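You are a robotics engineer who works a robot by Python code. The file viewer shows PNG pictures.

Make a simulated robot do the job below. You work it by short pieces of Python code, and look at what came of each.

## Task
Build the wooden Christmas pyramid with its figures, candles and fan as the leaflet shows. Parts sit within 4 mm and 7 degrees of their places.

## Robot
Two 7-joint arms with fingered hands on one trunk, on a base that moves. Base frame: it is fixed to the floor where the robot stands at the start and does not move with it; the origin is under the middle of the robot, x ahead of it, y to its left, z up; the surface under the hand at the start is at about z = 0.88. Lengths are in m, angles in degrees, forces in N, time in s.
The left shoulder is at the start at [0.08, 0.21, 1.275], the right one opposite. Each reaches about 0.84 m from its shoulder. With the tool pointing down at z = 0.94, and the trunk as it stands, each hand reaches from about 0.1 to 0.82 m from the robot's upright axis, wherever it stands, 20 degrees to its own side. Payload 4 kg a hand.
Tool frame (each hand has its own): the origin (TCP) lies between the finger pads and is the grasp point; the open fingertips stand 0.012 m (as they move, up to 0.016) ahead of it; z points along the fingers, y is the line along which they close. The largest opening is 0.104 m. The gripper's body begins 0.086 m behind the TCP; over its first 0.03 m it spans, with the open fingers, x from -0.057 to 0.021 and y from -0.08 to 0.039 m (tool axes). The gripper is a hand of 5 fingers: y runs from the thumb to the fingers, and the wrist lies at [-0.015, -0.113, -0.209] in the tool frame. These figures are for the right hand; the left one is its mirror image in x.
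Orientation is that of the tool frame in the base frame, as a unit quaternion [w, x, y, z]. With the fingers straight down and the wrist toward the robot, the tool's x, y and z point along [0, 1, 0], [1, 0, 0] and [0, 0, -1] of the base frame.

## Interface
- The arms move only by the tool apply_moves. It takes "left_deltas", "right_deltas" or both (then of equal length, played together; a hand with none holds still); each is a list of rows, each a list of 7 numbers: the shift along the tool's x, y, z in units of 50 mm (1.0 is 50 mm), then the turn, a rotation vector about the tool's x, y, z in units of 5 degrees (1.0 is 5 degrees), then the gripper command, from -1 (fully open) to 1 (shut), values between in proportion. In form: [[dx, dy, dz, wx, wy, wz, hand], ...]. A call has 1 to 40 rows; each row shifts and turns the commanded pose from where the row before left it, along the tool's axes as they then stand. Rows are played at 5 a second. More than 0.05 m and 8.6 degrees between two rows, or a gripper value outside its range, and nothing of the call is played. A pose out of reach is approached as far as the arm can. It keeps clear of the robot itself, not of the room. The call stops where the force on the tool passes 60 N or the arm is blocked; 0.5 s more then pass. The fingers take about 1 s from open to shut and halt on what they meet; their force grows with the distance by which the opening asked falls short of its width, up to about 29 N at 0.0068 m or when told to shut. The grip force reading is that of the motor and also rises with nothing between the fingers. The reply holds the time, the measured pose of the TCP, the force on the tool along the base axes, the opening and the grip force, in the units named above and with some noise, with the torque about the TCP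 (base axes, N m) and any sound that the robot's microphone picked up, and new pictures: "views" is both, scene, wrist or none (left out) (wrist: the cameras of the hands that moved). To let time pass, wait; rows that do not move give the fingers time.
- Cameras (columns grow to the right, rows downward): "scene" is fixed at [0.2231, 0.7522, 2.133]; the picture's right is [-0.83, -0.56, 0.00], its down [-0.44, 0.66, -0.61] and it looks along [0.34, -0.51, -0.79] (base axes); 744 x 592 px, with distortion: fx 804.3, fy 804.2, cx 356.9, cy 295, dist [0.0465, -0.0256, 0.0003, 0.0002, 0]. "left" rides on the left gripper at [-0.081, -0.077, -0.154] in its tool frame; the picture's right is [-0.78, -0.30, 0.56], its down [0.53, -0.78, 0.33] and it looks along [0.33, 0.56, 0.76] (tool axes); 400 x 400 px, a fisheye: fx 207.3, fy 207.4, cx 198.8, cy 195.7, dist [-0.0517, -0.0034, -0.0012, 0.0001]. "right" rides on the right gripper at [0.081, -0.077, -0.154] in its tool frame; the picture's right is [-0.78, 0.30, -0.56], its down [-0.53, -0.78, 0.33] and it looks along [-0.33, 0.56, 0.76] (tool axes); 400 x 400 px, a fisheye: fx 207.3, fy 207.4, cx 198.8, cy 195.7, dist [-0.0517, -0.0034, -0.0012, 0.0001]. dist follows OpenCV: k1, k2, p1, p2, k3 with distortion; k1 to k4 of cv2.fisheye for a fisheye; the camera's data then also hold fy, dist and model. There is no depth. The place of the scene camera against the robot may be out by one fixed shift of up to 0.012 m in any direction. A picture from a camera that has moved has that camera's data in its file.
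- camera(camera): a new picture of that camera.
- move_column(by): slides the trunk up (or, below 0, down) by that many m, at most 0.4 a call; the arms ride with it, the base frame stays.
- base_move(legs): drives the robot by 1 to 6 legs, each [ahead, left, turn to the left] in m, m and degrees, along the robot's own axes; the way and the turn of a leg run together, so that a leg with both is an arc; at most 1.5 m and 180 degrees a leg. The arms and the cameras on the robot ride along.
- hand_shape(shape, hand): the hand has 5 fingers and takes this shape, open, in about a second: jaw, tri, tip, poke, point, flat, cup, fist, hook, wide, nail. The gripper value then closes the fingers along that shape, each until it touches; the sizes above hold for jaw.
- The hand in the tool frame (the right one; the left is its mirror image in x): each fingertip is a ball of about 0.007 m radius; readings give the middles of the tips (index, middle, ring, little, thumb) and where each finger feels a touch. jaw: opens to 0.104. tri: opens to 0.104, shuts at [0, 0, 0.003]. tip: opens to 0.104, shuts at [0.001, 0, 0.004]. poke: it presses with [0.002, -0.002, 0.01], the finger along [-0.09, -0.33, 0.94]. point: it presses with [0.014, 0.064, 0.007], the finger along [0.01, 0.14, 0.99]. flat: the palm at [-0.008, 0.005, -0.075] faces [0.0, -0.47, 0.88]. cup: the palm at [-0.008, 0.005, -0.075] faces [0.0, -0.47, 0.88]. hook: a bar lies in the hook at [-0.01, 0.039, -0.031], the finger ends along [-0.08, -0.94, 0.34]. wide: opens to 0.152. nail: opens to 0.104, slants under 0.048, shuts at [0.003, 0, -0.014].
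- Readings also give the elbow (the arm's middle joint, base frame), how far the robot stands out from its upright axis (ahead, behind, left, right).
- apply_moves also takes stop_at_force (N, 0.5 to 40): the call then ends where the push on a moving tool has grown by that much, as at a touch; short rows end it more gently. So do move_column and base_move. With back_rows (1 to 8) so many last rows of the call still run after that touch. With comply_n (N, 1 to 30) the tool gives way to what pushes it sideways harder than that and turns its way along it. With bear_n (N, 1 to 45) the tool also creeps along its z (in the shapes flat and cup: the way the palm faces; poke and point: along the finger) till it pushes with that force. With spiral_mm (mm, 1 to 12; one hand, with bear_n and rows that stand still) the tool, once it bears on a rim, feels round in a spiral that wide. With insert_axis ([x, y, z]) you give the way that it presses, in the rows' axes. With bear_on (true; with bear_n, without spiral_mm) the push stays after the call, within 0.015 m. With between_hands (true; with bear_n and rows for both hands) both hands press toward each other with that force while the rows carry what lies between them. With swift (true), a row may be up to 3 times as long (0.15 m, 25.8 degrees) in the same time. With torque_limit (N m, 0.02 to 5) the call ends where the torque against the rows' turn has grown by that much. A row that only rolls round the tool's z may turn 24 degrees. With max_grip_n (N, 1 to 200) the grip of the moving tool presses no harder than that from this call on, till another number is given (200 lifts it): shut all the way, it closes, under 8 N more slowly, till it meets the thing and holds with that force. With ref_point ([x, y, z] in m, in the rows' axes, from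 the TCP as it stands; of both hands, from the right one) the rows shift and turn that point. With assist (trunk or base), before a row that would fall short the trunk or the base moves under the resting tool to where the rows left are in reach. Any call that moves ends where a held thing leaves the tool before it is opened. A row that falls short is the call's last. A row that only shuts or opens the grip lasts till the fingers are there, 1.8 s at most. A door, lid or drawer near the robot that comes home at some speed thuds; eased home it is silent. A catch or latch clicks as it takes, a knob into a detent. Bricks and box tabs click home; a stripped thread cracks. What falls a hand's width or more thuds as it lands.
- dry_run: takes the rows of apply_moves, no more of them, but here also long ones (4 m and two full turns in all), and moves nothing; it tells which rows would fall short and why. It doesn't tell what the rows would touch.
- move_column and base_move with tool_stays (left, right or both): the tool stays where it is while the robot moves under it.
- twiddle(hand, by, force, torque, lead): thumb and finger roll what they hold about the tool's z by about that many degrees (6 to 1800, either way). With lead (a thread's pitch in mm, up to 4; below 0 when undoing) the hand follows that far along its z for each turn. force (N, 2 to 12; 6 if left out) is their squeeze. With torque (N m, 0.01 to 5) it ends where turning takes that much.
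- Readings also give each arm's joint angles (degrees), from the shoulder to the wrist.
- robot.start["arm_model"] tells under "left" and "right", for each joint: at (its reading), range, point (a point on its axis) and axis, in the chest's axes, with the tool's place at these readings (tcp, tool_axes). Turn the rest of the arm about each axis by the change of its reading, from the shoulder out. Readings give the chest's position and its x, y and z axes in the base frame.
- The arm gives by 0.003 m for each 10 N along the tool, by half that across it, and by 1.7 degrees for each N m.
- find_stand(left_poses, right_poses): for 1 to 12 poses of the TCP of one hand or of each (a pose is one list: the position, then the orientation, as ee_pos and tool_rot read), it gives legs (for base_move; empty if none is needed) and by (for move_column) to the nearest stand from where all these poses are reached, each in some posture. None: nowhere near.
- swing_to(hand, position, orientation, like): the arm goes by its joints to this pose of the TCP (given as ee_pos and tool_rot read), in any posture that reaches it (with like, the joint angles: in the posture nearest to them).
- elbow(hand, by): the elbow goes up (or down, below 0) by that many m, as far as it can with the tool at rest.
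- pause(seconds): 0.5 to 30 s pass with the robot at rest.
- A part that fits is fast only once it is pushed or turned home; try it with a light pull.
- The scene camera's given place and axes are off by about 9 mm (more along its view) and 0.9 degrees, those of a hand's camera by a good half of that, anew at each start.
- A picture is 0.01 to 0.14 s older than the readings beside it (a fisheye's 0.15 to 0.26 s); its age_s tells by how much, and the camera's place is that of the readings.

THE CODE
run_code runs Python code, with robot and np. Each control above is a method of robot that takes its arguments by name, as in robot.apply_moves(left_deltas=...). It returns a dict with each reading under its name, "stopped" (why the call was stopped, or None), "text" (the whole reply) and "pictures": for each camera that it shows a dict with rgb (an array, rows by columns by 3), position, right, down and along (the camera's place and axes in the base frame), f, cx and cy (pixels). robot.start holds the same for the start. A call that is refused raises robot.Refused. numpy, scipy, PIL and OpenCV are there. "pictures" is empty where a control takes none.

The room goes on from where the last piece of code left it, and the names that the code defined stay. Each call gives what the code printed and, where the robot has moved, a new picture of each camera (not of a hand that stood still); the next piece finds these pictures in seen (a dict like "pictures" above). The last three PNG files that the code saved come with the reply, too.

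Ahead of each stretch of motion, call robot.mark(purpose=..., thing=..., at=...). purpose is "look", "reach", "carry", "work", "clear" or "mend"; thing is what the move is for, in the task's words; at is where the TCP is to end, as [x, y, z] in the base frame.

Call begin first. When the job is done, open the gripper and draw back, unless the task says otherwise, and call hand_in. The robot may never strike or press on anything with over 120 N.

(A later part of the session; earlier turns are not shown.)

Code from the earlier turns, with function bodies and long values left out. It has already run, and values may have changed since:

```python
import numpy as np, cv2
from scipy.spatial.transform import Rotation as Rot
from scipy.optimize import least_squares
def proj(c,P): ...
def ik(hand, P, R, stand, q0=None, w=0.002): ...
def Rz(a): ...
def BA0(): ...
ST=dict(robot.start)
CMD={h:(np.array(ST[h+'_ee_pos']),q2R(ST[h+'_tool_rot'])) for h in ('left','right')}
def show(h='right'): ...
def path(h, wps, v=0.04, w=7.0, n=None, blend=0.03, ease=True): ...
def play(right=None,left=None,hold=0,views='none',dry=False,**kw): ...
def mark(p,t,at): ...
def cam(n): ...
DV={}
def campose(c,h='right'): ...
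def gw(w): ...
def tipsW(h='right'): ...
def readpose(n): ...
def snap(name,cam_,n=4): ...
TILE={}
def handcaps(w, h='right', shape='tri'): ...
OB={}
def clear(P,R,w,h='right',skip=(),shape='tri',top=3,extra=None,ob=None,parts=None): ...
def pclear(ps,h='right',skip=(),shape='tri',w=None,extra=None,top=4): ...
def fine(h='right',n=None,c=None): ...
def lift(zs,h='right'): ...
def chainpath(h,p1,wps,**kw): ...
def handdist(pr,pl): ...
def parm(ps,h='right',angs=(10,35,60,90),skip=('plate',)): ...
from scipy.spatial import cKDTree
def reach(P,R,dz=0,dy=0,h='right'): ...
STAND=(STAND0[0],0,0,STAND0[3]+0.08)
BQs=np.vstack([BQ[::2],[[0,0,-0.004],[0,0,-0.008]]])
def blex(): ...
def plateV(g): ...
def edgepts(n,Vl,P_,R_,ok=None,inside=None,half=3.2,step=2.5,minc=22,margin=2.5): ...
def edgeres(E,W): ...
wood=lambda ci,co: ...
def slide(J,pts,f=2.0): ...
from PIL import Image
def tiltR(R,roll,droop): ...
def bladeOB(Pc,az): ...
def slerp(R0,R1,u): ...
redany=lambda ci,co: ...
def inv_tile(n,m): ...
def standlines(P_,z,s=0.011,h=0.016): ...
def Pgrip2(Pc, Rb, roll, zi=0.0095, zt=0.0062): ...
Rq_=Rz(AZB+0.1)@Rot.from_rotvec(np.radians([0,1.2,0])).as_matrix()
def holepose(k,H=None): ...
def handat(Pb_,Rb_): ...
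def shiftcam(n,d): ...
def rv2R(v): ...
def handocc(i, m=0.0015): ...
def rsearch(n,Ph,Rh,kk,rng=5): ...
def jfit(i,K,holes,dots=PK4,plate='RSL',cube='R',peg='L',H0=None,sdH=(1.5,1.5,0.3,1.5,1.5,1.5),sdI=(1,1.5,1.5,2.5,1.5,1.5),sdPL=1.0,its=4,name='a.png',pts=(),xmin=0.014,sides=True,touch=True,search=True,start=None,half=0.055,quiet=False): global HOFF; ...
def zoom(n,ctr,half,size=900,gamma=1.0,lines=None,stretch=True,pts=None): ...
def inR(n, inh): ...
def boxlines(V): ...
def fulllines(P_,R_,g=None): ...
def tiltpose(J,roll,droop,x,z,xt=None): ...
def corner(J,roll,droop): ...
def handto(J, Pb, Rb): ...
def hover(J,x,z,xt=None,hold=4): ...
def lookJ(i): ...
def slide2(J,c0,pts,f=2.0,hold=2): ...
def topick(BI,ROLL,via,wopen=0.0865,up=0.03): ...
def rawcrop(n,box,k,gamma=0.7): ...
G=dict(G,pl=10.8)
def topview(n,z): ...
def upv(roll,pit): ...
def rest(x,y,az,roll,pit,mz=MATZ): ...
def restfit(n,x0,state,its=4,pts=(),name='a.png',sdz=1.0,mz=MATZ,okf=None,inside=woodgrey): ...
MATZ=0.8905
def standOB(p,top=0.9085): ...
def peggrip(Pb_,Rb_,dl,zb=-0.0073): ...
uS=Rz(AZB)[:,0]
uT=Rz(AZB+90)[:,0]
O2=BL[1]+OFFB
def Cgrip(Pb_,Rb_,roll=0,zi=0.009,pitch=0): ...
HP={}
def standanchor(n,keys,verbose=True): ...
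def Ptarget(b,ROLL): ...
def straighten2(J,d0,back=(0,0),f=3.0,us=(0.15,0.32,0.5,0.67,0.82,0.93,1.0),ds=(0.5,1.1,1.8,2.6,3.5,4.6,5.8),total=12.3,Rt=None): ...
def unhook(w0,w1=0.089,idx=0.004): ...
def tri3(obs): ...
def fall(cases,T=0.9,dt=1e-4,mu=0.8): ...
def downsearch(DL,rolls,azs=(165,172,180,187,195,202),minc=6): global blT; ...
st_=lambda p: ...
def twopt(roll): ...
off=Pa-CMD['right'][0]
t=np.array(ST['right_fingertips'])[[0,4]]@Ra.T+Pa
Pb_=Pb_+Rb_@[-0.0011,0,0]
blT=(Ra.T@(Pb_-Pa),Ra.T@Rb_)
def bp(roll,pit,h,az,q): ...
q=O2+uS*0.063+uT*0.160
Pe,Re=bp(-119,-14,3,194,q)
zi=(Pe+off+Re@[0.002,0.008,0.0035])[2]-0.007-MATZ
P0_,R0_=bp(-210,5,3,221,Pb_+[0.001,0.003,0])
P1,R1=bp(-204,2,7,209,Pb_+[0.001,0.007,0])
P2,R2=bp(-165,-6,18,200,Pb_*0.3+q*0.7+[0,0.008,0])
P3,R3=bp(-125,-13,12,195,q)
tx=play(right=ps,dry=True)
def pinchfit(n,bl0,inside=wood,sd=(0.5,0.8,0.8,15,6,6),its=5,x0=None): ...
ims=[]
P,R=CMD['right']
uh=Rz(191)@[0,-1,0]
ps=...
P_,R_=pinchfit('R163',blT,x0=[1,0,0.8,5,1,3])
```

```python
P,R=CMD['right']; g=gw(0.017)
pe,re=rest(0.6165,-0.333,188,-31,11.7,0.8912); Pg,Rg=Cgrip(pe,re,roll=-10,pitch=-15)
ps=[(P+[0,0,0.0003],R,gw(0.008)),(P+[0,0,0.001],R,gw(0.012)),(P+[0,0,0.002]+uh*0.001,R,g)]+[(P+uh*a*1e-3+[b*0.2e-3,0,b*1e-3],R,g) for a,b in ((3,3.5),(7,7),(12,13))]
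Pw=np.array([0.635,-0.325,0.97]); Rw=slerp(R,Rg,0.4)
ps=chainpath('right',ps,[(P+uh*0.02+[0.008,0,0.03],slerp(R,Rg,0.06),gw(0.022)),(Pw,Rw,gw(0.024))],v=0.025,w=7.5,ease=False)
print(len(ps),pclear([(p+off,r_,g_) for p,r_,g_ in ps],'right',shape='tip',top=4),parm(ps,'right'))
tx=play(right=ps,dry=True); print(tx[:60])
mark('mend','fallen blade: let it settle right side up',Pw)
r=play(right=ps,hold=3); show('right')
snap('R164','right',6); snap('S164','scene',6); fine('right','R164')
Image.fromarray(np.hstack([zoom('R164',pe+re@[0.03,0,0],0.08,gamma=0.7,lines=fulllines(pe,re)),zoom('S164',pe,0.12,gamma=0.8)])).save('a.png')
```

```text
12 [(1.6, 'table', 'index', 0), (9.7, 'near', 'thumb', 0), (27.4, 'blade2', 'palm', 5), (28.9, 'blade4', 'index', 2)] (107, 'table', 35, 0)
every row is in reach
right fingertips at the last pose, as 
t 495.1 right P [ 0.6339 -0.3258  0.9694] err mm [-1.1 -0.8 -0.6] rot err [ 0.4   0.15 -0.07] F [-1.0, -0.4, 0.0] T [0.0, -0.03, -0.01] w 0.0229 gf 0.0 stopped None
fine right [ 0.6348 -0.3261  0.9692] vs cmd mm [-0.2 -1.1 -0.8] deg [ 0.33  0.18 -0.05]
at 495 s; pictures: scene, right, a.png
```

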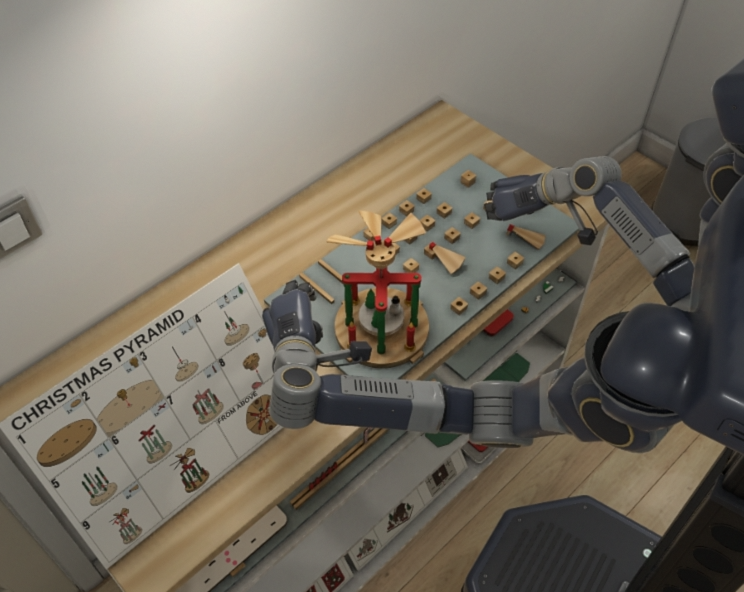

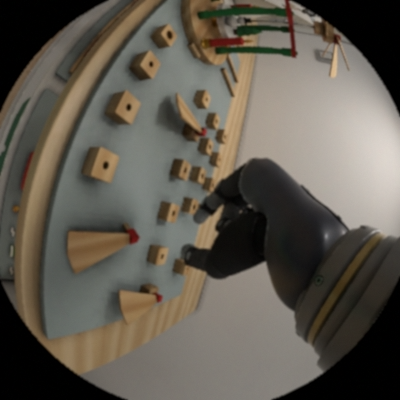

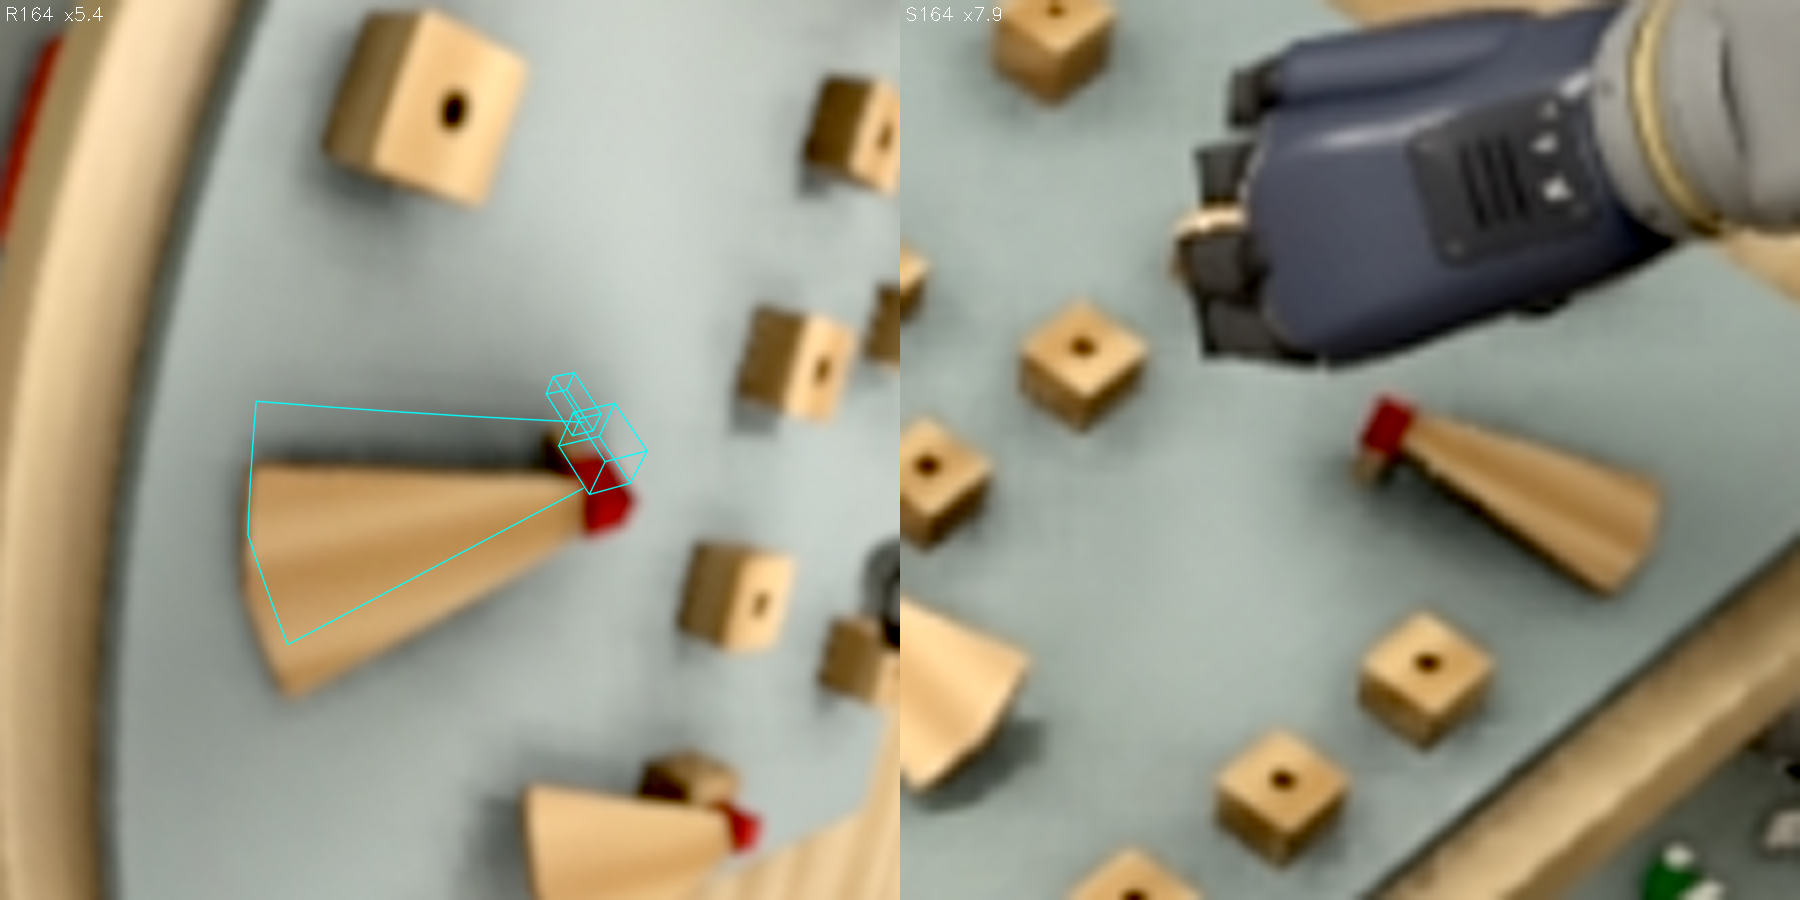

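```python
T_=TILE['R164']
Pa,Ra=standanchor('R164',['n2','n3','n4','b3','b4','b5']); off=Pa-CMD['right'][0]
Pm,Rm=restfit('R164',[616,-344,188],(-31,11.7),sdz=0.05,mz=0.8912,pts=[(T_(600,495),np.array([0,0,0.006]))])
print(Pm,np.degrees(Rot.from_matrix(Rm).as_euler('ZYX')))
q_now=np.array(ST['right_joint angles']); print(q_now)
for ro in (-20,-10,0,10):
  for pi in (-25,-15,-5):
    Pg,Rg=Cgrip(Pm,Rm,roll=ro,pitch=pi); q,e1,e2,m=ik('right',Pg,Rg,STAND,q_now)
    blT=(Rg.T@(Pm-Pg),Rg.T@Rm); h=holepose(2); P2,R2=handat(h['Hk'],h['Rk']); b=reach(P2,R2)
    print(ro,pi,clear(Pg,Rg,0.022,shape='tip',top=2),round(e1*1e3,1),round(m),'| hub',clear(P2,R2,0.018,shape='tip',top=3),None if b is None else round(b[0]),round(min(handdist([(P2,R2,1.0)],[CMD['left']])),3))
```

```text
R164 ['n2', 'n3', 'n4', 'b3', 'b4', 'b5'] cam off [-1.4  5.6 -0.1 -0.1  0.1 -0.6] res [[-0.3, 0.0], [0.1, -0.0], [0.7, -0.4], [-0.0, -0.2], [-0.4, 0.4], [-0.0, 0.7]]
rest [ 614.  -338.6  188.5   -0.    -2.8   -0.7] sd [0.3 0.4 0.3 0.1 0.9 0.4] [(48, np.float64(0.35)), (16, np.float64(0.42))] [array([-0.7,  0.4])]
[ 0.614  -0.3386  0.9018] [-171.5256   10.9877  -33.8087]
[ 14.8  -2.8   9.7 105.6  26.9 -59.8 -96.2]
-20 -25 [(8.6, 'table', 'thumb'), (13.0, 'blade6', 'thumb')] 0.0 29 | hub [(-5.3, 'hub', 'index'), (9.9, 'fan257', 'thumb'), (10.8, 'fan17', 'index')] 35 64
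-20 -15 [(4.6, 'blade6', 'thumb'), (5.7, 'table', 'thumb')] 0.0 23 | hub [(-2.8, 'hub', 'index'), (9.7, 'fan257', 'thumb'), (10.8, 'fan17', 'index')] 39 68
-20 -5 [(-5.0, 'blade6', 'thumb'), (2.9, 'table', 'thumb')] 0.0 13 | hub [(-0.2, 'hub', 'index'), (9.7, 'fan257', 'thumb'), (10.8, 'fan17', 'index')] 38 73
-10 -25 [(8.6, 'table', 'thumb'), (14.4, 'blade6', 'thumb')] 0.0 29 | hub [(-5.3, 'hub', 'index'), (9.8, 'fan257', 'thumb'), (10.9, 'fan17', 'index')] 31 64
-10 -15 [(5.7, 'table', 'thumb'), (6.1, 'blade6', 'thumb')] 0.0 21 | hub [(-2.8, 'hub', 'index'), (9.6, 'fan257', 'thumb'), (10.9, 'fan17', 'index')] 35 69
-10 -5 [(-3.1, 'blade6', 'thumb'), (2.9, 'table', 'thumb')] 0.1 9 | hub [(-0.2, 'hub', 'index'), (9.6, 'fan257', 'thumb'), (10.9, 'fan17', 'index')] 41 74
0 -25 [(8.6, 'table', 'thumb'), (16.2, 'blade6', 'thumb')] 0.0 27 | hub [(-5.3, 'hub', 'index'), (6.4, 'fan17', 'ring'), (9.7, 'fan257', 'thumb')] 30 65
0 -15 [(5.7, 'table', 'thumb'), (8.8, 'blade6', 'thumb')] 0.0 17 | hub [(-2.8, 'hub', 'index'), (9.5, 'fan257', 'thumb'), (11.0, 'fan17', 'index')] 36 70
0 -5 [(0.3, 'blade6', 'thumb'), (2.9, 'table', 'thumb')] 2.9 0 | hub [(-0.2, 'hub', 'index'), (9.3, 'fan257', 'thumb'), (11.0, 'fan17', 'index')] 43 77
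10 -25 [(8.6, 'table', 'thumb'), (18.6, 'blade6', 'thumb')] 0.0 22 | hub [(-5.3, 'hub', 'index'), (1.5, 'fan17', 'ring'), (9.7, 'fan257', 'thumb')] 30 67
10 -15 [(5.6, 'table', 'thumb'), (12.2, 'blade6', 'thumb')] 0.1 11 | hub [(-2.8, 'hub', 'index'), (7.7, 'fan17', 'ring'), (8.9, 'fan257', 'thumb')] 37 72
10 -5 [(2.9, 'table', 'thumb'), (5.0, 'blade6', 'thumb')] 11.0 0 | hub [(-0.2, 'hub', 'index'), (8.5, 'fan257', 'thumb'), (11.1, 'fan17', 'index')] 44 79
at 495 s; pictures: a.png
```

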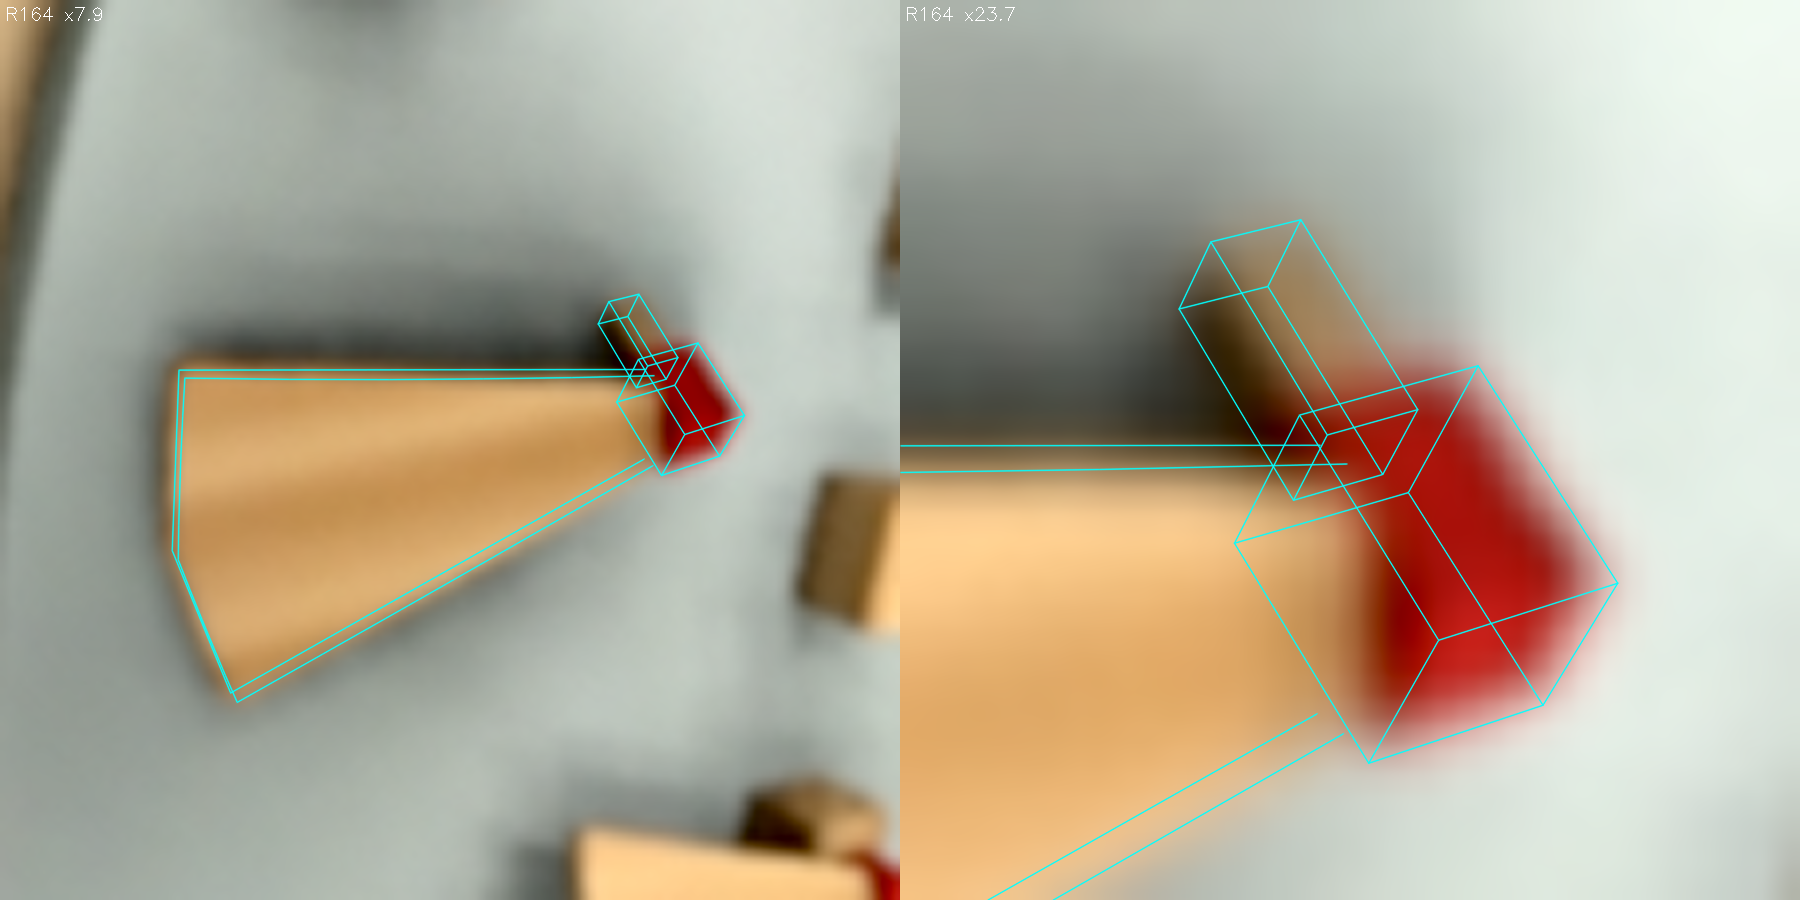

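```python
print(OB['blade6'])
Pg,Rg=Cgrip(Pm,Rm,roll=-10,pitch=-5); S,r_,N=handcaps(0.022,'right','tip'); m=N=='thumb'; print((S[m]@Rg.T+Pg).round(3)[::2],r_[m][::2])
Pb6=HP['b6']+[0.0015,0.0015,0]; B6=BQs@Rq_.T+Pb6; print(B6.min(0),B6.max(0))
def b6clear(P,R,w):
    S,r_,N=handcaps(w,'right','tip'); Q=S@R.T+P; d=cKDTree(B6).query(Q)[0]-r_; return round(d.min()*1e3,1),str(N[d.argmin()])
for ro in (-25,-15,-5):
  for pi in (-15,-10,-5,0):
    Pg,Rg=Cgrip(Pm,Rm,roll=ro,pitch=pi,zi=0.008); o=[]
    for dx,dy,dz in ((0,0,0),(0,0,-0.04),(0,0,-0.08),(0.04,0,0),(0,-0.06,0)):
        q,e1,e2,m=ik('right',Pg,Rg,(STAND[0]+dx,dy,0,STAND[3]+dz),q_now); o.append((round(e1*1e3,1),round(m)))
    print(ro,pi,b6clear(Pg,Rg,0.018),clear(Pg,Rg,0.018,shape='tip',top=1,skip=('blade6',)),o)
```

```text
[(np.float64(0.6652230120086735), np.float64(-0.44049451979468296), np.float64(0.9066000000000001), np.float64(0.9206000000000001), 0.007), (np.float64(0.6535353004013249), np.float64(-0.43777470410544067), np.float64(0.9072915000000001), np.float64(0.9211193500000001), 0.010148790000000001), (np.float64(0.6418475887939763), np.float64(-0.43505488841619844), np.float64(0.9047055000000002), np.float64(0.9226439500000001), 0.012560429999999997), (np.float64(0.6301598771866277), np.float64(-0.43233507272695615), np.float64(0.9021195000000001), np.float64(0.9241685500000001), 0.01497207), (np.float64(0.6184721655792791), np.float64(-0.4296152570377139), np.float64(0.8995335000000001), np.float64(0.9256931500000001), 0.01738371), (np.float64(0.6067844539719304), np.float64(-0.4268954413484716), np.float64(0.8969475000000001), np.float64(0.9272177500000001), 0.01979535), (np.float64(0.671826462019611), np.float64(-0.4363842341655509), 0.88, 0.9085, 0.0075), (np.float64(0.6693332976378056), np.float64(-0.44709796980562044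), 0.88, 0.9085, 0.0075), (np.float64(0.6611127263795414), np.float64(-0.4338910697837455), 0.88, 0.9085, 0.0075), (np.float64(0.658619561997736), np.float64(-0.44460480542381503), 0.88, 0.9085, 0.0075)]
[[ 0.595 -0.416  0.972]
 [ 0.598 -0.413  0.963]
 [ 0.601 -0.41   0.954]
 [ 0.604 -0.406  0.946]
 [ 0.607 -0.403  0.937]
 [ 0.608 -0.4    0.933]
 [ 0.61  -0.394  0.926]
 [ 0.613 -0.388  0.919]
 [ 0.615 -0.381  0.912]
 [ 0.616 -0.378  0.909]
 [ 0.617 -0.369  0.905]
 [ 0.617 -0.359  0.901]] [0.015  0.0145 0.014  0.0135 0.013  0.0126 0.0119 0.0111 0.0104 0.01   0.009  0.008 ]
[ 0.5931 -0.4453  0.9   ] [ 0.6706 -0.4093  0.9231]
-25 -15 (np.float64(19.3), 'thumb') [(5.5, 'table', 'thumb')] [(np.float64(0.0), 23), (np.float64(0.0), 22), (np.float64(0.0), 22), (np.float64(0.0), 20), (np.float64(0.0), 26)]
-25 -10 (np.float64(15.3), 'thumb') [(4.2, 'table', 'thumb')] [(np.float64(0.0), 19), (np.float64(0.0), 19), (np.float64(0.0), 19), (np.float64(0.0), 18), (np.float64(0.0), 24)]
-25 -5 (np.float64(10.9), 'thumb') [(3.0, 'table', 'thumb')] [(np.float64(0.0), 14), (np.float64(0.0), 15), (np.float64(0.0), 15), (np.float64(0.0), 14), (np.float64(0.0), 21)]
-25 0 (np.float64(6.3), 'thumb') [(1.8, 'table', 'thumb')] [(np.float64(0.1), 8), (np.float64(0.0), 10), (np.float64(0.0), 11), (np.float64(0.0), 9), (np.float64(0.0), 16)]
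-15 -15 (np.float64(21.2), 'thumb') [(5.5, 'table', 'thumb')] [(np.float64(0.0), 22), (np.float64(0.0), 22), (np.float64(0.0), 22), (np.float64(0.0), 22), (np.float64(0.0), 28)]
-15 -10 (np.float64(17.8), 'thumb') [(4.2, 'table', 'thumb')] [(np.float64(0.0), 17), (np.float64(0.0), 18), (np.float64(0.0), 18), (np.float64(0.0), 18), (np.float64(0.0), 24)]
-15 -5 (np.float64(14.1), 'thumb') [(3.0, 'table', 'thumb')] [(np.float64(0.0), 12), (np.float64(0.0), 13), (np.float64(0.0), 13), (np.float64(0.0), 13), (np.float64(0.0), 19)]
-15 0 (np.float64(9.7), 'thumb') [(1.9, 'table', 'thumb')] [(np.float64(1.4), 0), (np.float64(0.0), 7), (np.float64(0.0), 9), (np.float64(0.0), 7), (np.float64(0.0), 14)]
-5 -15 (np.float64(22.5), 'thumb') [(5.5, 'table', 'thumb')] [(np.float64(0.0), 20), (np.float64(0.0), 19), (np.float64(0.0), 19), (np.float64(0.0), 21), (np.float64(0.0), 26)]
-5 -10 (np.float64(19.3), 'thumb') [(4.2, 'table', 'thumb')] [(np.float64(0.0), 14), (np.float64(0.0), 14), (np.float64(0.0), 15), (np.float64(0.0), 16), (np.float64(0.0), 21)]
-5 -5 (np.float64(15.8), 'thumb') [(3.0, 'table', 'thumb')] [(np.float64(0.2), 4), (np.float64(0.0), 9), (np.float64(0.0), 10), (np.float64(0.0), 10), (np.float64(0.0), 16)]
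-5 0 (np.float64(11.8), 'thumb') [(1.9, 'table', 'thumb')] [(np.float64(7.3), 0), (np.float64(0.2), 2), (np.float64(0.0), 4), (np.float64(0.1), 3), (np.float64(0.1), 10)]
at 495 s; pictures: none, as the robot has not moved
```

```python
OB['blade6_old']=OB.pop('blade6'); b6old=OB.pop('blade6_old')
OB['blade6']=standOB(Pb6)+[(p[0],p[1],p[2]-0.002,p[2]+0.002,0.003) for p in B6[::max(1,len(B6)//60)]]
CR,CP,CZ=-15,-8,0.008
Pg,Rg=Cgrip(Pm+Rm@[-0.0004,0,0],Rm,roll=CR,pitch=CP,zi=CZ); offA=np.array([-0.0003,0.003,0]); g=gw(0.02)
P,R=CMD['right']; Pp=Pg-offA-Rg[:,2]*0.018
ps=path('right',[(Pp-Rg[:,2]*0.022+[0.002,0.006,0.008],slerp(R,Rg,0.85),g),(Pp,Rg,g)],v=0.025,w=7.0)
print(len(ps),pclear(ps,'right',shape='tip',top=4),parm(ps,'right'))
print(play(right=ps+[(Pg-offA,Rg,g)],dry=True))
```

```text
12 [(15.3, 'blade6', 'thumb', 11), (17.9, 'table', 'thumb', 11), (47.3, 'blade5', 'thumb', 11), (55.9, 'near', 'index', 11)] (115, 'table', 10, 11)
every row is in reach
right fingertips at the last pose, as now bent (base frame): [[0.609, -0.328, 0.916], [0.606, -0.372, 0.952], [0.618, -0.378, 0.963], [0.626, -0.383, 0.973], [0.618, -0.362, 0.901]]
at 495 s; pictures: scene
```

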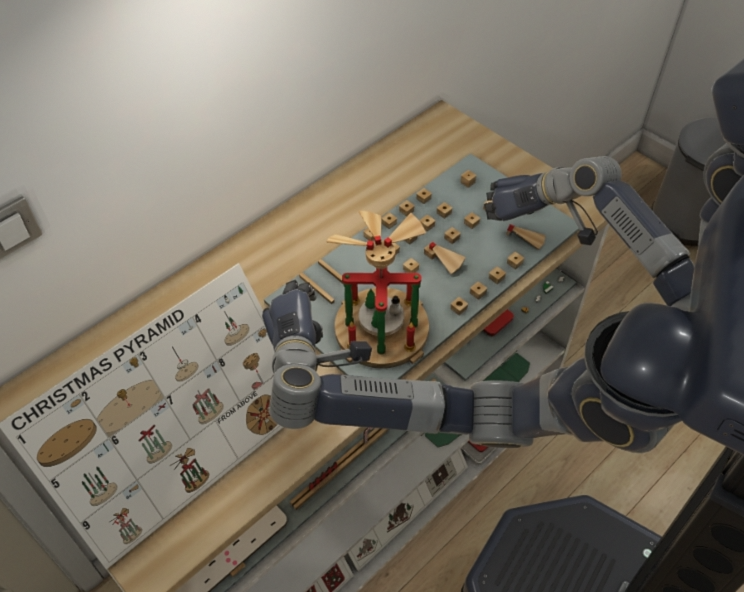

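```python
mark('mend','fallen blade: grip its cube',Pg-offA)
r=play(right=ps,hold=4); show('right'); print(ST['right_joint angles'])
cmd0=CMD['right']
snap('R165','right',6); snap('S165','scene',6); fine('right','R165')
Pa,Ra=standanchor('R165',['n1','n2','n3','n4','b3','b4']); off=Pa-CMD['right'][0]
Pm2,Rm2=restfit('R165',[Pm[0]*1e3,Pm[1]*1e3,188.5],(-31,11.7),sdz=0.3,mz=0.8912,okf=handocc(165,off=off))
t=np.array(ST['right_fingertips'])[[0,4]]@Ra.T+Pa; print(((t-Pm2)@Rm2*1e3).round(1),Pm2)
Image.fromarray(zoom('S165',Pm,0.08,gamma=0.8)).save('b.png')
```

```text
t 499.2 right P [ 0.607  -0.3547  0.9262] err mm [0.3 1.7 0.4] rot err [-0.23  0.25 -0.03] F [0.4, 0.7, 0.0] T [0.0, 0.0, 0.02] w 0.0193 gf 0.0 stopped None
[46.0, 40.8, 0.4, 33.3, 54.2, -115.1, -148.3]
fine right [ 0.6076 -0.355   0.9268] vs cmd mm [0.9 1.4 0.9] deg [-0.24  0.14  0.  ]
R165 ['n1', 'n2', 'n3', 'n4', 'b3', 'b4'] cam off [-1.1 -9.1 -3.3 -0.1  0.   0.1] res [[0.0, 0.8], [0.1, -0.3], [-0.4, -0.8], [0.1, 0.3], [-3.8, -4.3], [0.6, 0.8]]
Traceback (most recent call last):
  File "code360", line 7, in <module>
    Pm2,Rm2=restfit('R165',[Pm[0]*1e3,Pm[1]*1e3,188.5],(-31,11.7),sdz=0.3,mz=0.8912,okf=handocc(165,off=off))
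            ~~~~~~~^^^^^^^^^^^^^^^^^^^^^^^^^^^^^^^^^^^^^^^^^^^^^^^^^^^^^^^^^^^^^^^^^^^^^^^^^^^^^^^^^^^^^^^^^^
  File "code296", line 9, in restfit
    P_,R_=po(x); print('rest',x.round(1),'sd',np.sqrt(np.diag(np.linalg.inv(s.jac.T@s.jac))).round(1),[(len(e),np.std(edgeres(e,V@R_.T+P_)).round(2)) for V,e in E if e],[(proj(c,P_+R_@q)[0]-u).round(1) for u,q in pts])
                                                              ~~~~~~~~~~~~~^^^^^^^^^^^^^^^
numpy.linalg.LinAlgError: Singular matrix
at 499 s; pictures: scene, right
```

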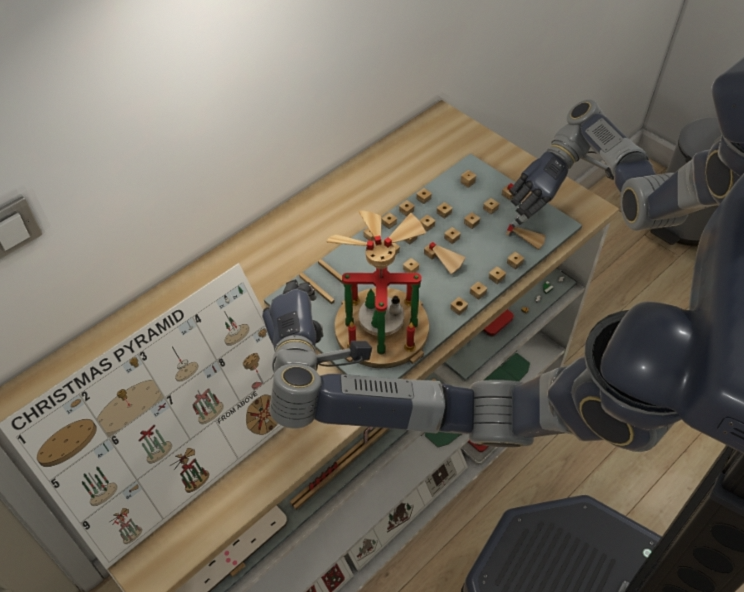

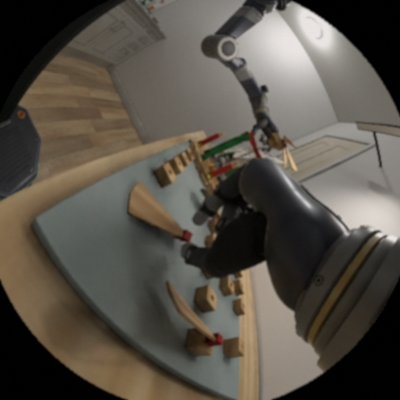

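```python
DV.pop('R165',None); Pa,Ra=CMD['right']
Pm2,Rm2=restfit('R165',[Pm[0]*1e3,Pm[1]*1e3-3,188.5],(-31,11.7),sdz=1.0,mz=0.8912,okf=handocc(165),its=6)
t=np.array(ST['right_fingertips'])[[0,4]]@Ra.T+Pa; print(((t-Pm2)@Rm2*1e3).round(1),Pm2)
Image.fromarray(np.hstack([zoom('R165',HP['b5'],0.035,gamma=0.7,pts=[HP['b5']+[0.0015,0.0015,0],HP['b4']+[0.0015,0.0015,0]]),zoom('S165',Pm,0.07,gamma=0.8)])).save('b.png')
```

```text
rest [ 616.  -340.4  183.3   -0.4    1.5    0.2] sd [2.1 2.7 1.  1.1 0.8 0.5] [(23, np.float64(0.22)), (5, np.float64(0.21))] []
[[  4.1 -17.5  25.4]
 [  2.   17.3  28.2]] [ 0.616  -0.3404  0.9017]
at 499 s; pictures: a.png, b.png
```

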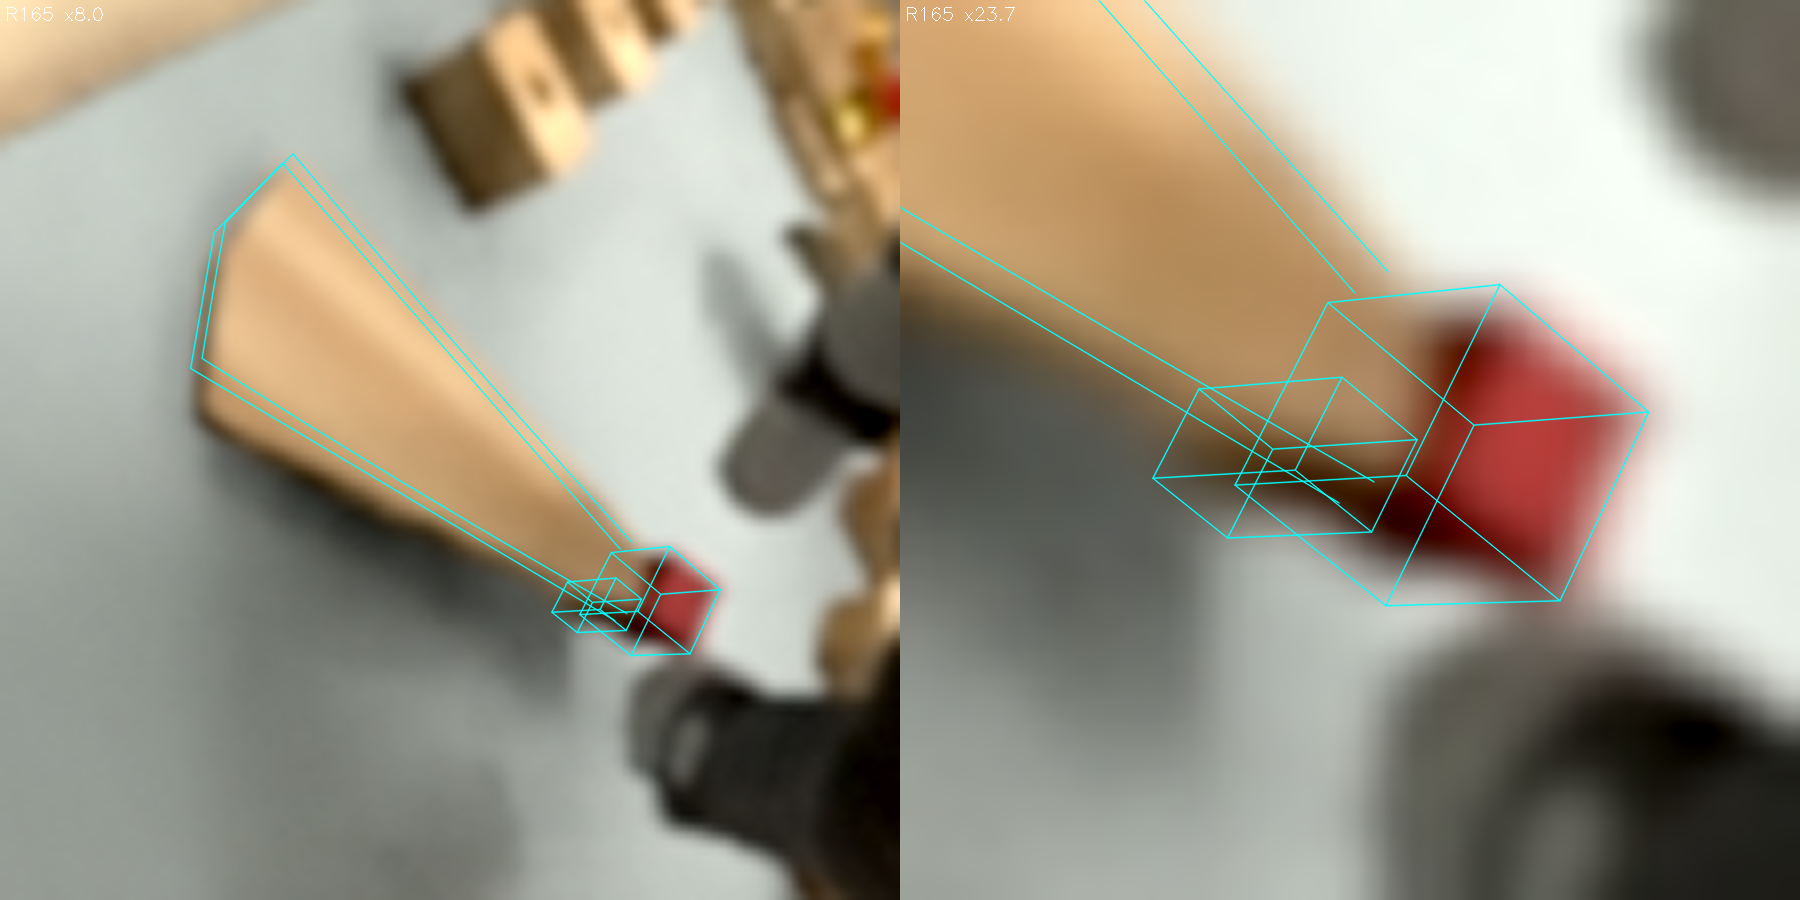

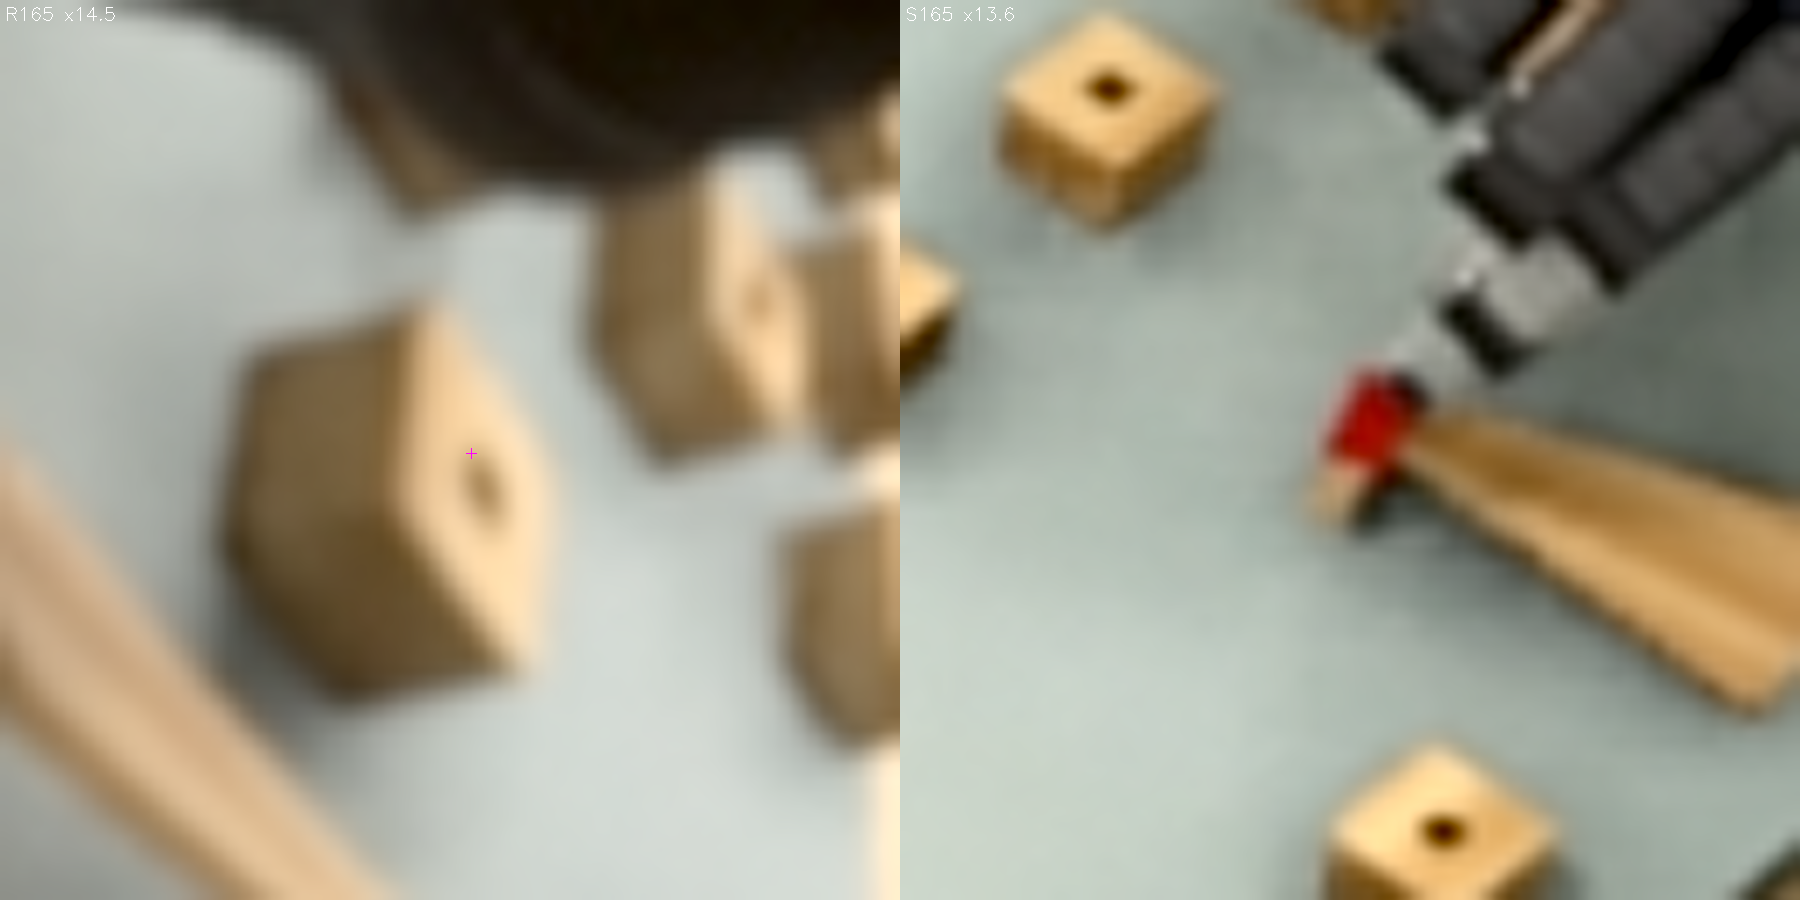

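```python
zoom('R165',Pm2+Rm2@[0.033,0,0.003],0.055); Ta=TILE['R165']; zoom('R165',Pm2,0.02); Tc=TILE['R165']; zoom('R165',HP['b5'],0.035); Tb=TILE['R165']
c=cam('R165'); V=plateV(G); mid=(V[:5]+V[5:])/2
obsB=[(Ta(203,415),mid[3],1.0),(Ta(222,250),mid[2],2.0),(Ta(293,168),mid[1],1.0),(Tc(1555-900,465),np.array([0,0,0.012]),0.4)]
obsW=[(Tb(483,487),HP['b5']+[0.001,0.001,0],0.5),(Ta(542,88),HP['n4'],0.4)]
def res(x):
    p,r_=rest(x[0]*1e-3,x[1]*1e-3,x[2],-31+x[6],11.7,0.8912); o=x[3:6]*1e-3
    return np.r_[np.concatenate([(proj(c,p+r_@q-o)[0]-u)/s for u,q,s in obsB]+[(proj(c,q-o)[0]-u)/s for u,q,s in obsW]),(x[0]-614)/0.8,(x[1]+338.6)/1.0,(x[2]-188.5)/1.0,(x[3:6]-[0,2.5,0])/[1.5,1.5,1.2],x[6]/1.5]
s=least_squares(res,[614,-338.6,188.5,0,2.5,0,0]); x=s.x; print(x.round(1),np.sqrt(np.diag(np.linalg.inv(s.jac.T@s.jac))).round(1),s.fun.round(1))
off=x[3:6]*1e-3; Pm3,Rm3=rest(x[0]*1e-3,x[1]*1e-3,x[2],-31+x[6],11.7,0.8912); Pr=Pm3-off
print(((tipsW()[[0,4]]-Pr)@Rm3*1e3).round(1),Pr)
Image.fromarray(np.hstack([zoom('R165',Pr+Rm3@[0.033,0,0.003],0.055,lines=fulllines(Pr,Rm3),gamma=0.8),zoom('R165',Pr,0.02,lines=fulllines(Pr,Rm3),gamma=0.8)])).save('a.png')
```

```text
[ 614.9 -338.1  187.7   -1.8    2.2   -0.4   -0.2] [0.5 0.7 0.6 0.5 0.7 0.4 1.2] [-0.4 -0.1 -0.3  0.6 -1.3  0.3 -0.3 -0.2  0.1  0.1  0.9 -0.3  1.1  0.5 -0.8 -1.2 -0.2 -0.3 -0.1]
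[[  4.7 -18.6  24. ]
 [  4.9  16.   28.4]] [ 0.6166 -0.3403  0.9024]
at 499 s; pictures: a.png
```

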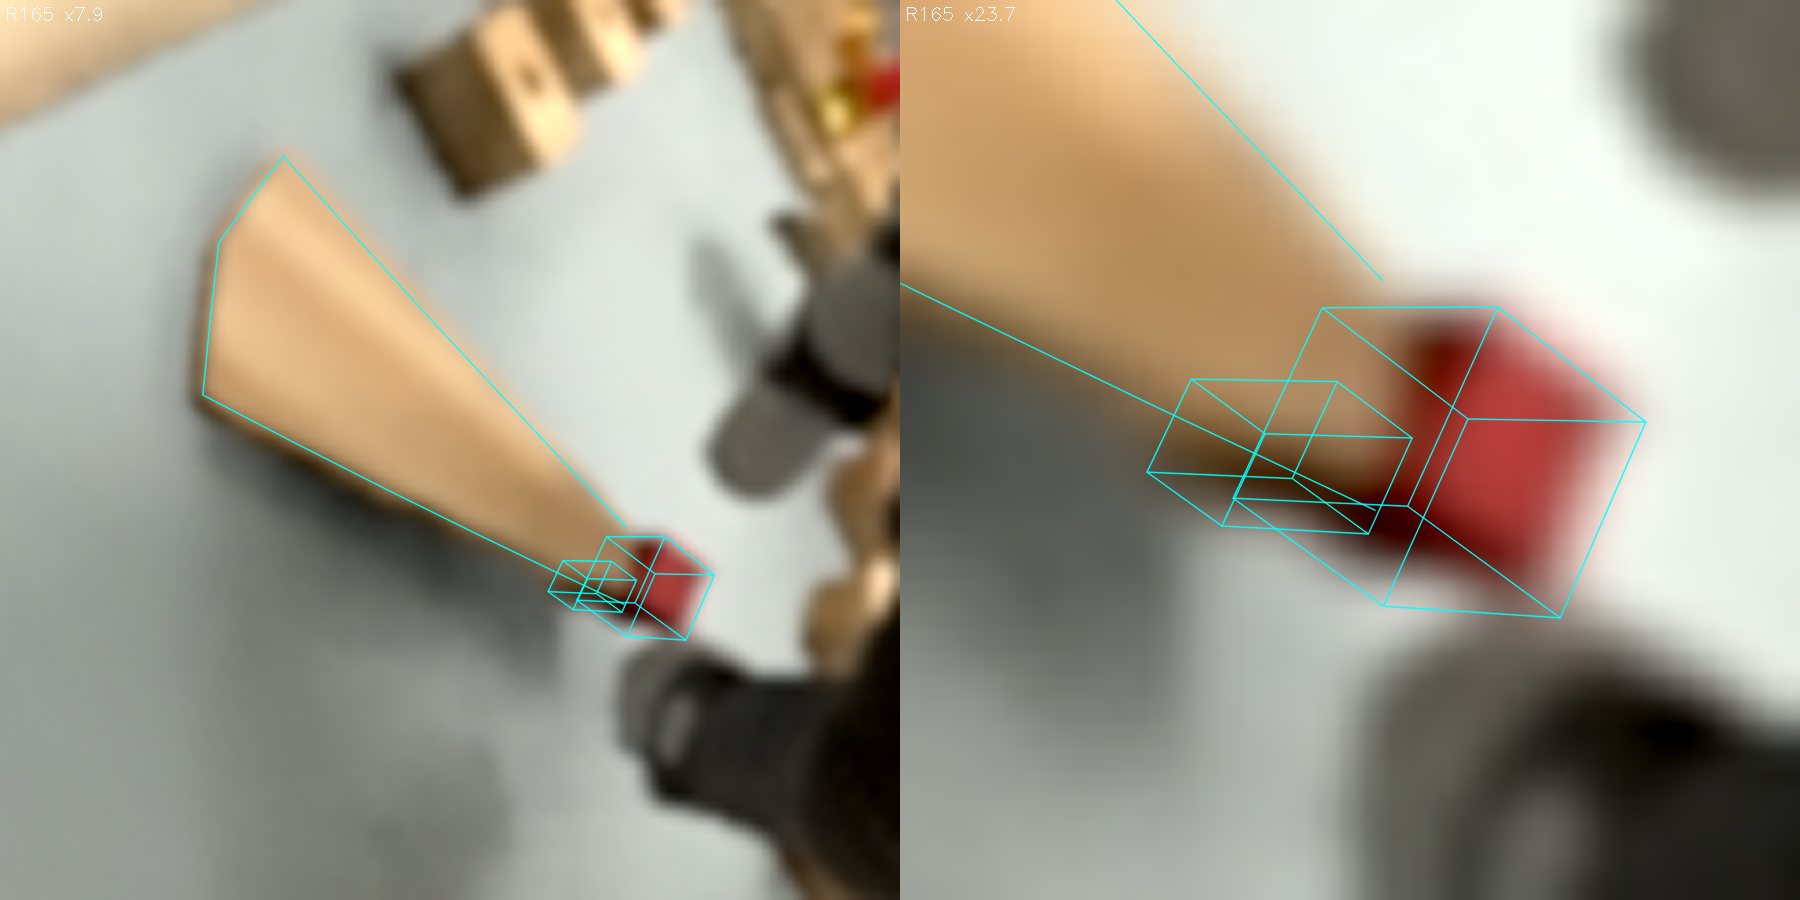

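```python
Pm,Rm=Pm3,Rm3
Pg,Rg=Cgrip(Pr+Rm@[0.0001,0,0],Rm,roll=CR,pitch=CP,zi=CZ); P,R=CMD['right']
print(((Pg-P)*1e3).round(1),clear(Pg+off,Rg,0.018,shape='tip',top=3))
lat=(Pg-P)-Rg[:,2]*((Pg-P)@Rg[:,2]); ax=(Pg-P)-lat
ps=[(P+lat*min(1,a*1.7)+ax*a,slerp(R,Rg,min(1,a*2)),gw(w)) for a,w in ((0.15,0.02),(0.42,0.02),(0.7,0.019),(0.9,0.018),(1,0.017))]
r=play(right=ps,hold=4,stop_at_force=2.0); show('right')
snap('R166','right',6); snap('S166','scene',6); fine('right','R166')
print(((tipsW()[[0,4]]-Pr)@Rm*1e3).round(1))
Image.fromarray(np.hstack([zoom('R166',Pr,0.025,lines=fulllines(Pr,Rm),gamma=0.7,pts=tipsW()[[0,4]]),zoom('S166',Pm,0.05,gamma=0.8)])).save('a.png')
```

```text
[  7.    8.9 -14.7] [(4.7, 'table', 'thumb'), (16.1, 'blade6', 'thumb'), (41.4, 'near', 'index')]
t 501.2 right P [ 0.6141 -0.3473  0.911 ] err mm [-0.5 -1.1 -1. ] rot err [ 0.33 -0.06  0.39] F [-0.4, -0.4, 0.5] T [0.0, 0.0, -0.03] w 0.016 gf 0.1 stopped None
fine right [ 0.614  -0.3467  0.9115] vs cmd mm [-0.5 -0.5 -0.5] deg [ 0.36 -0.11  0.37]
[[  1.2 -16.7   5.6]
 [  0.8  15.2  10.7]]
at 501 s; pictures: scene, right, a.png
```

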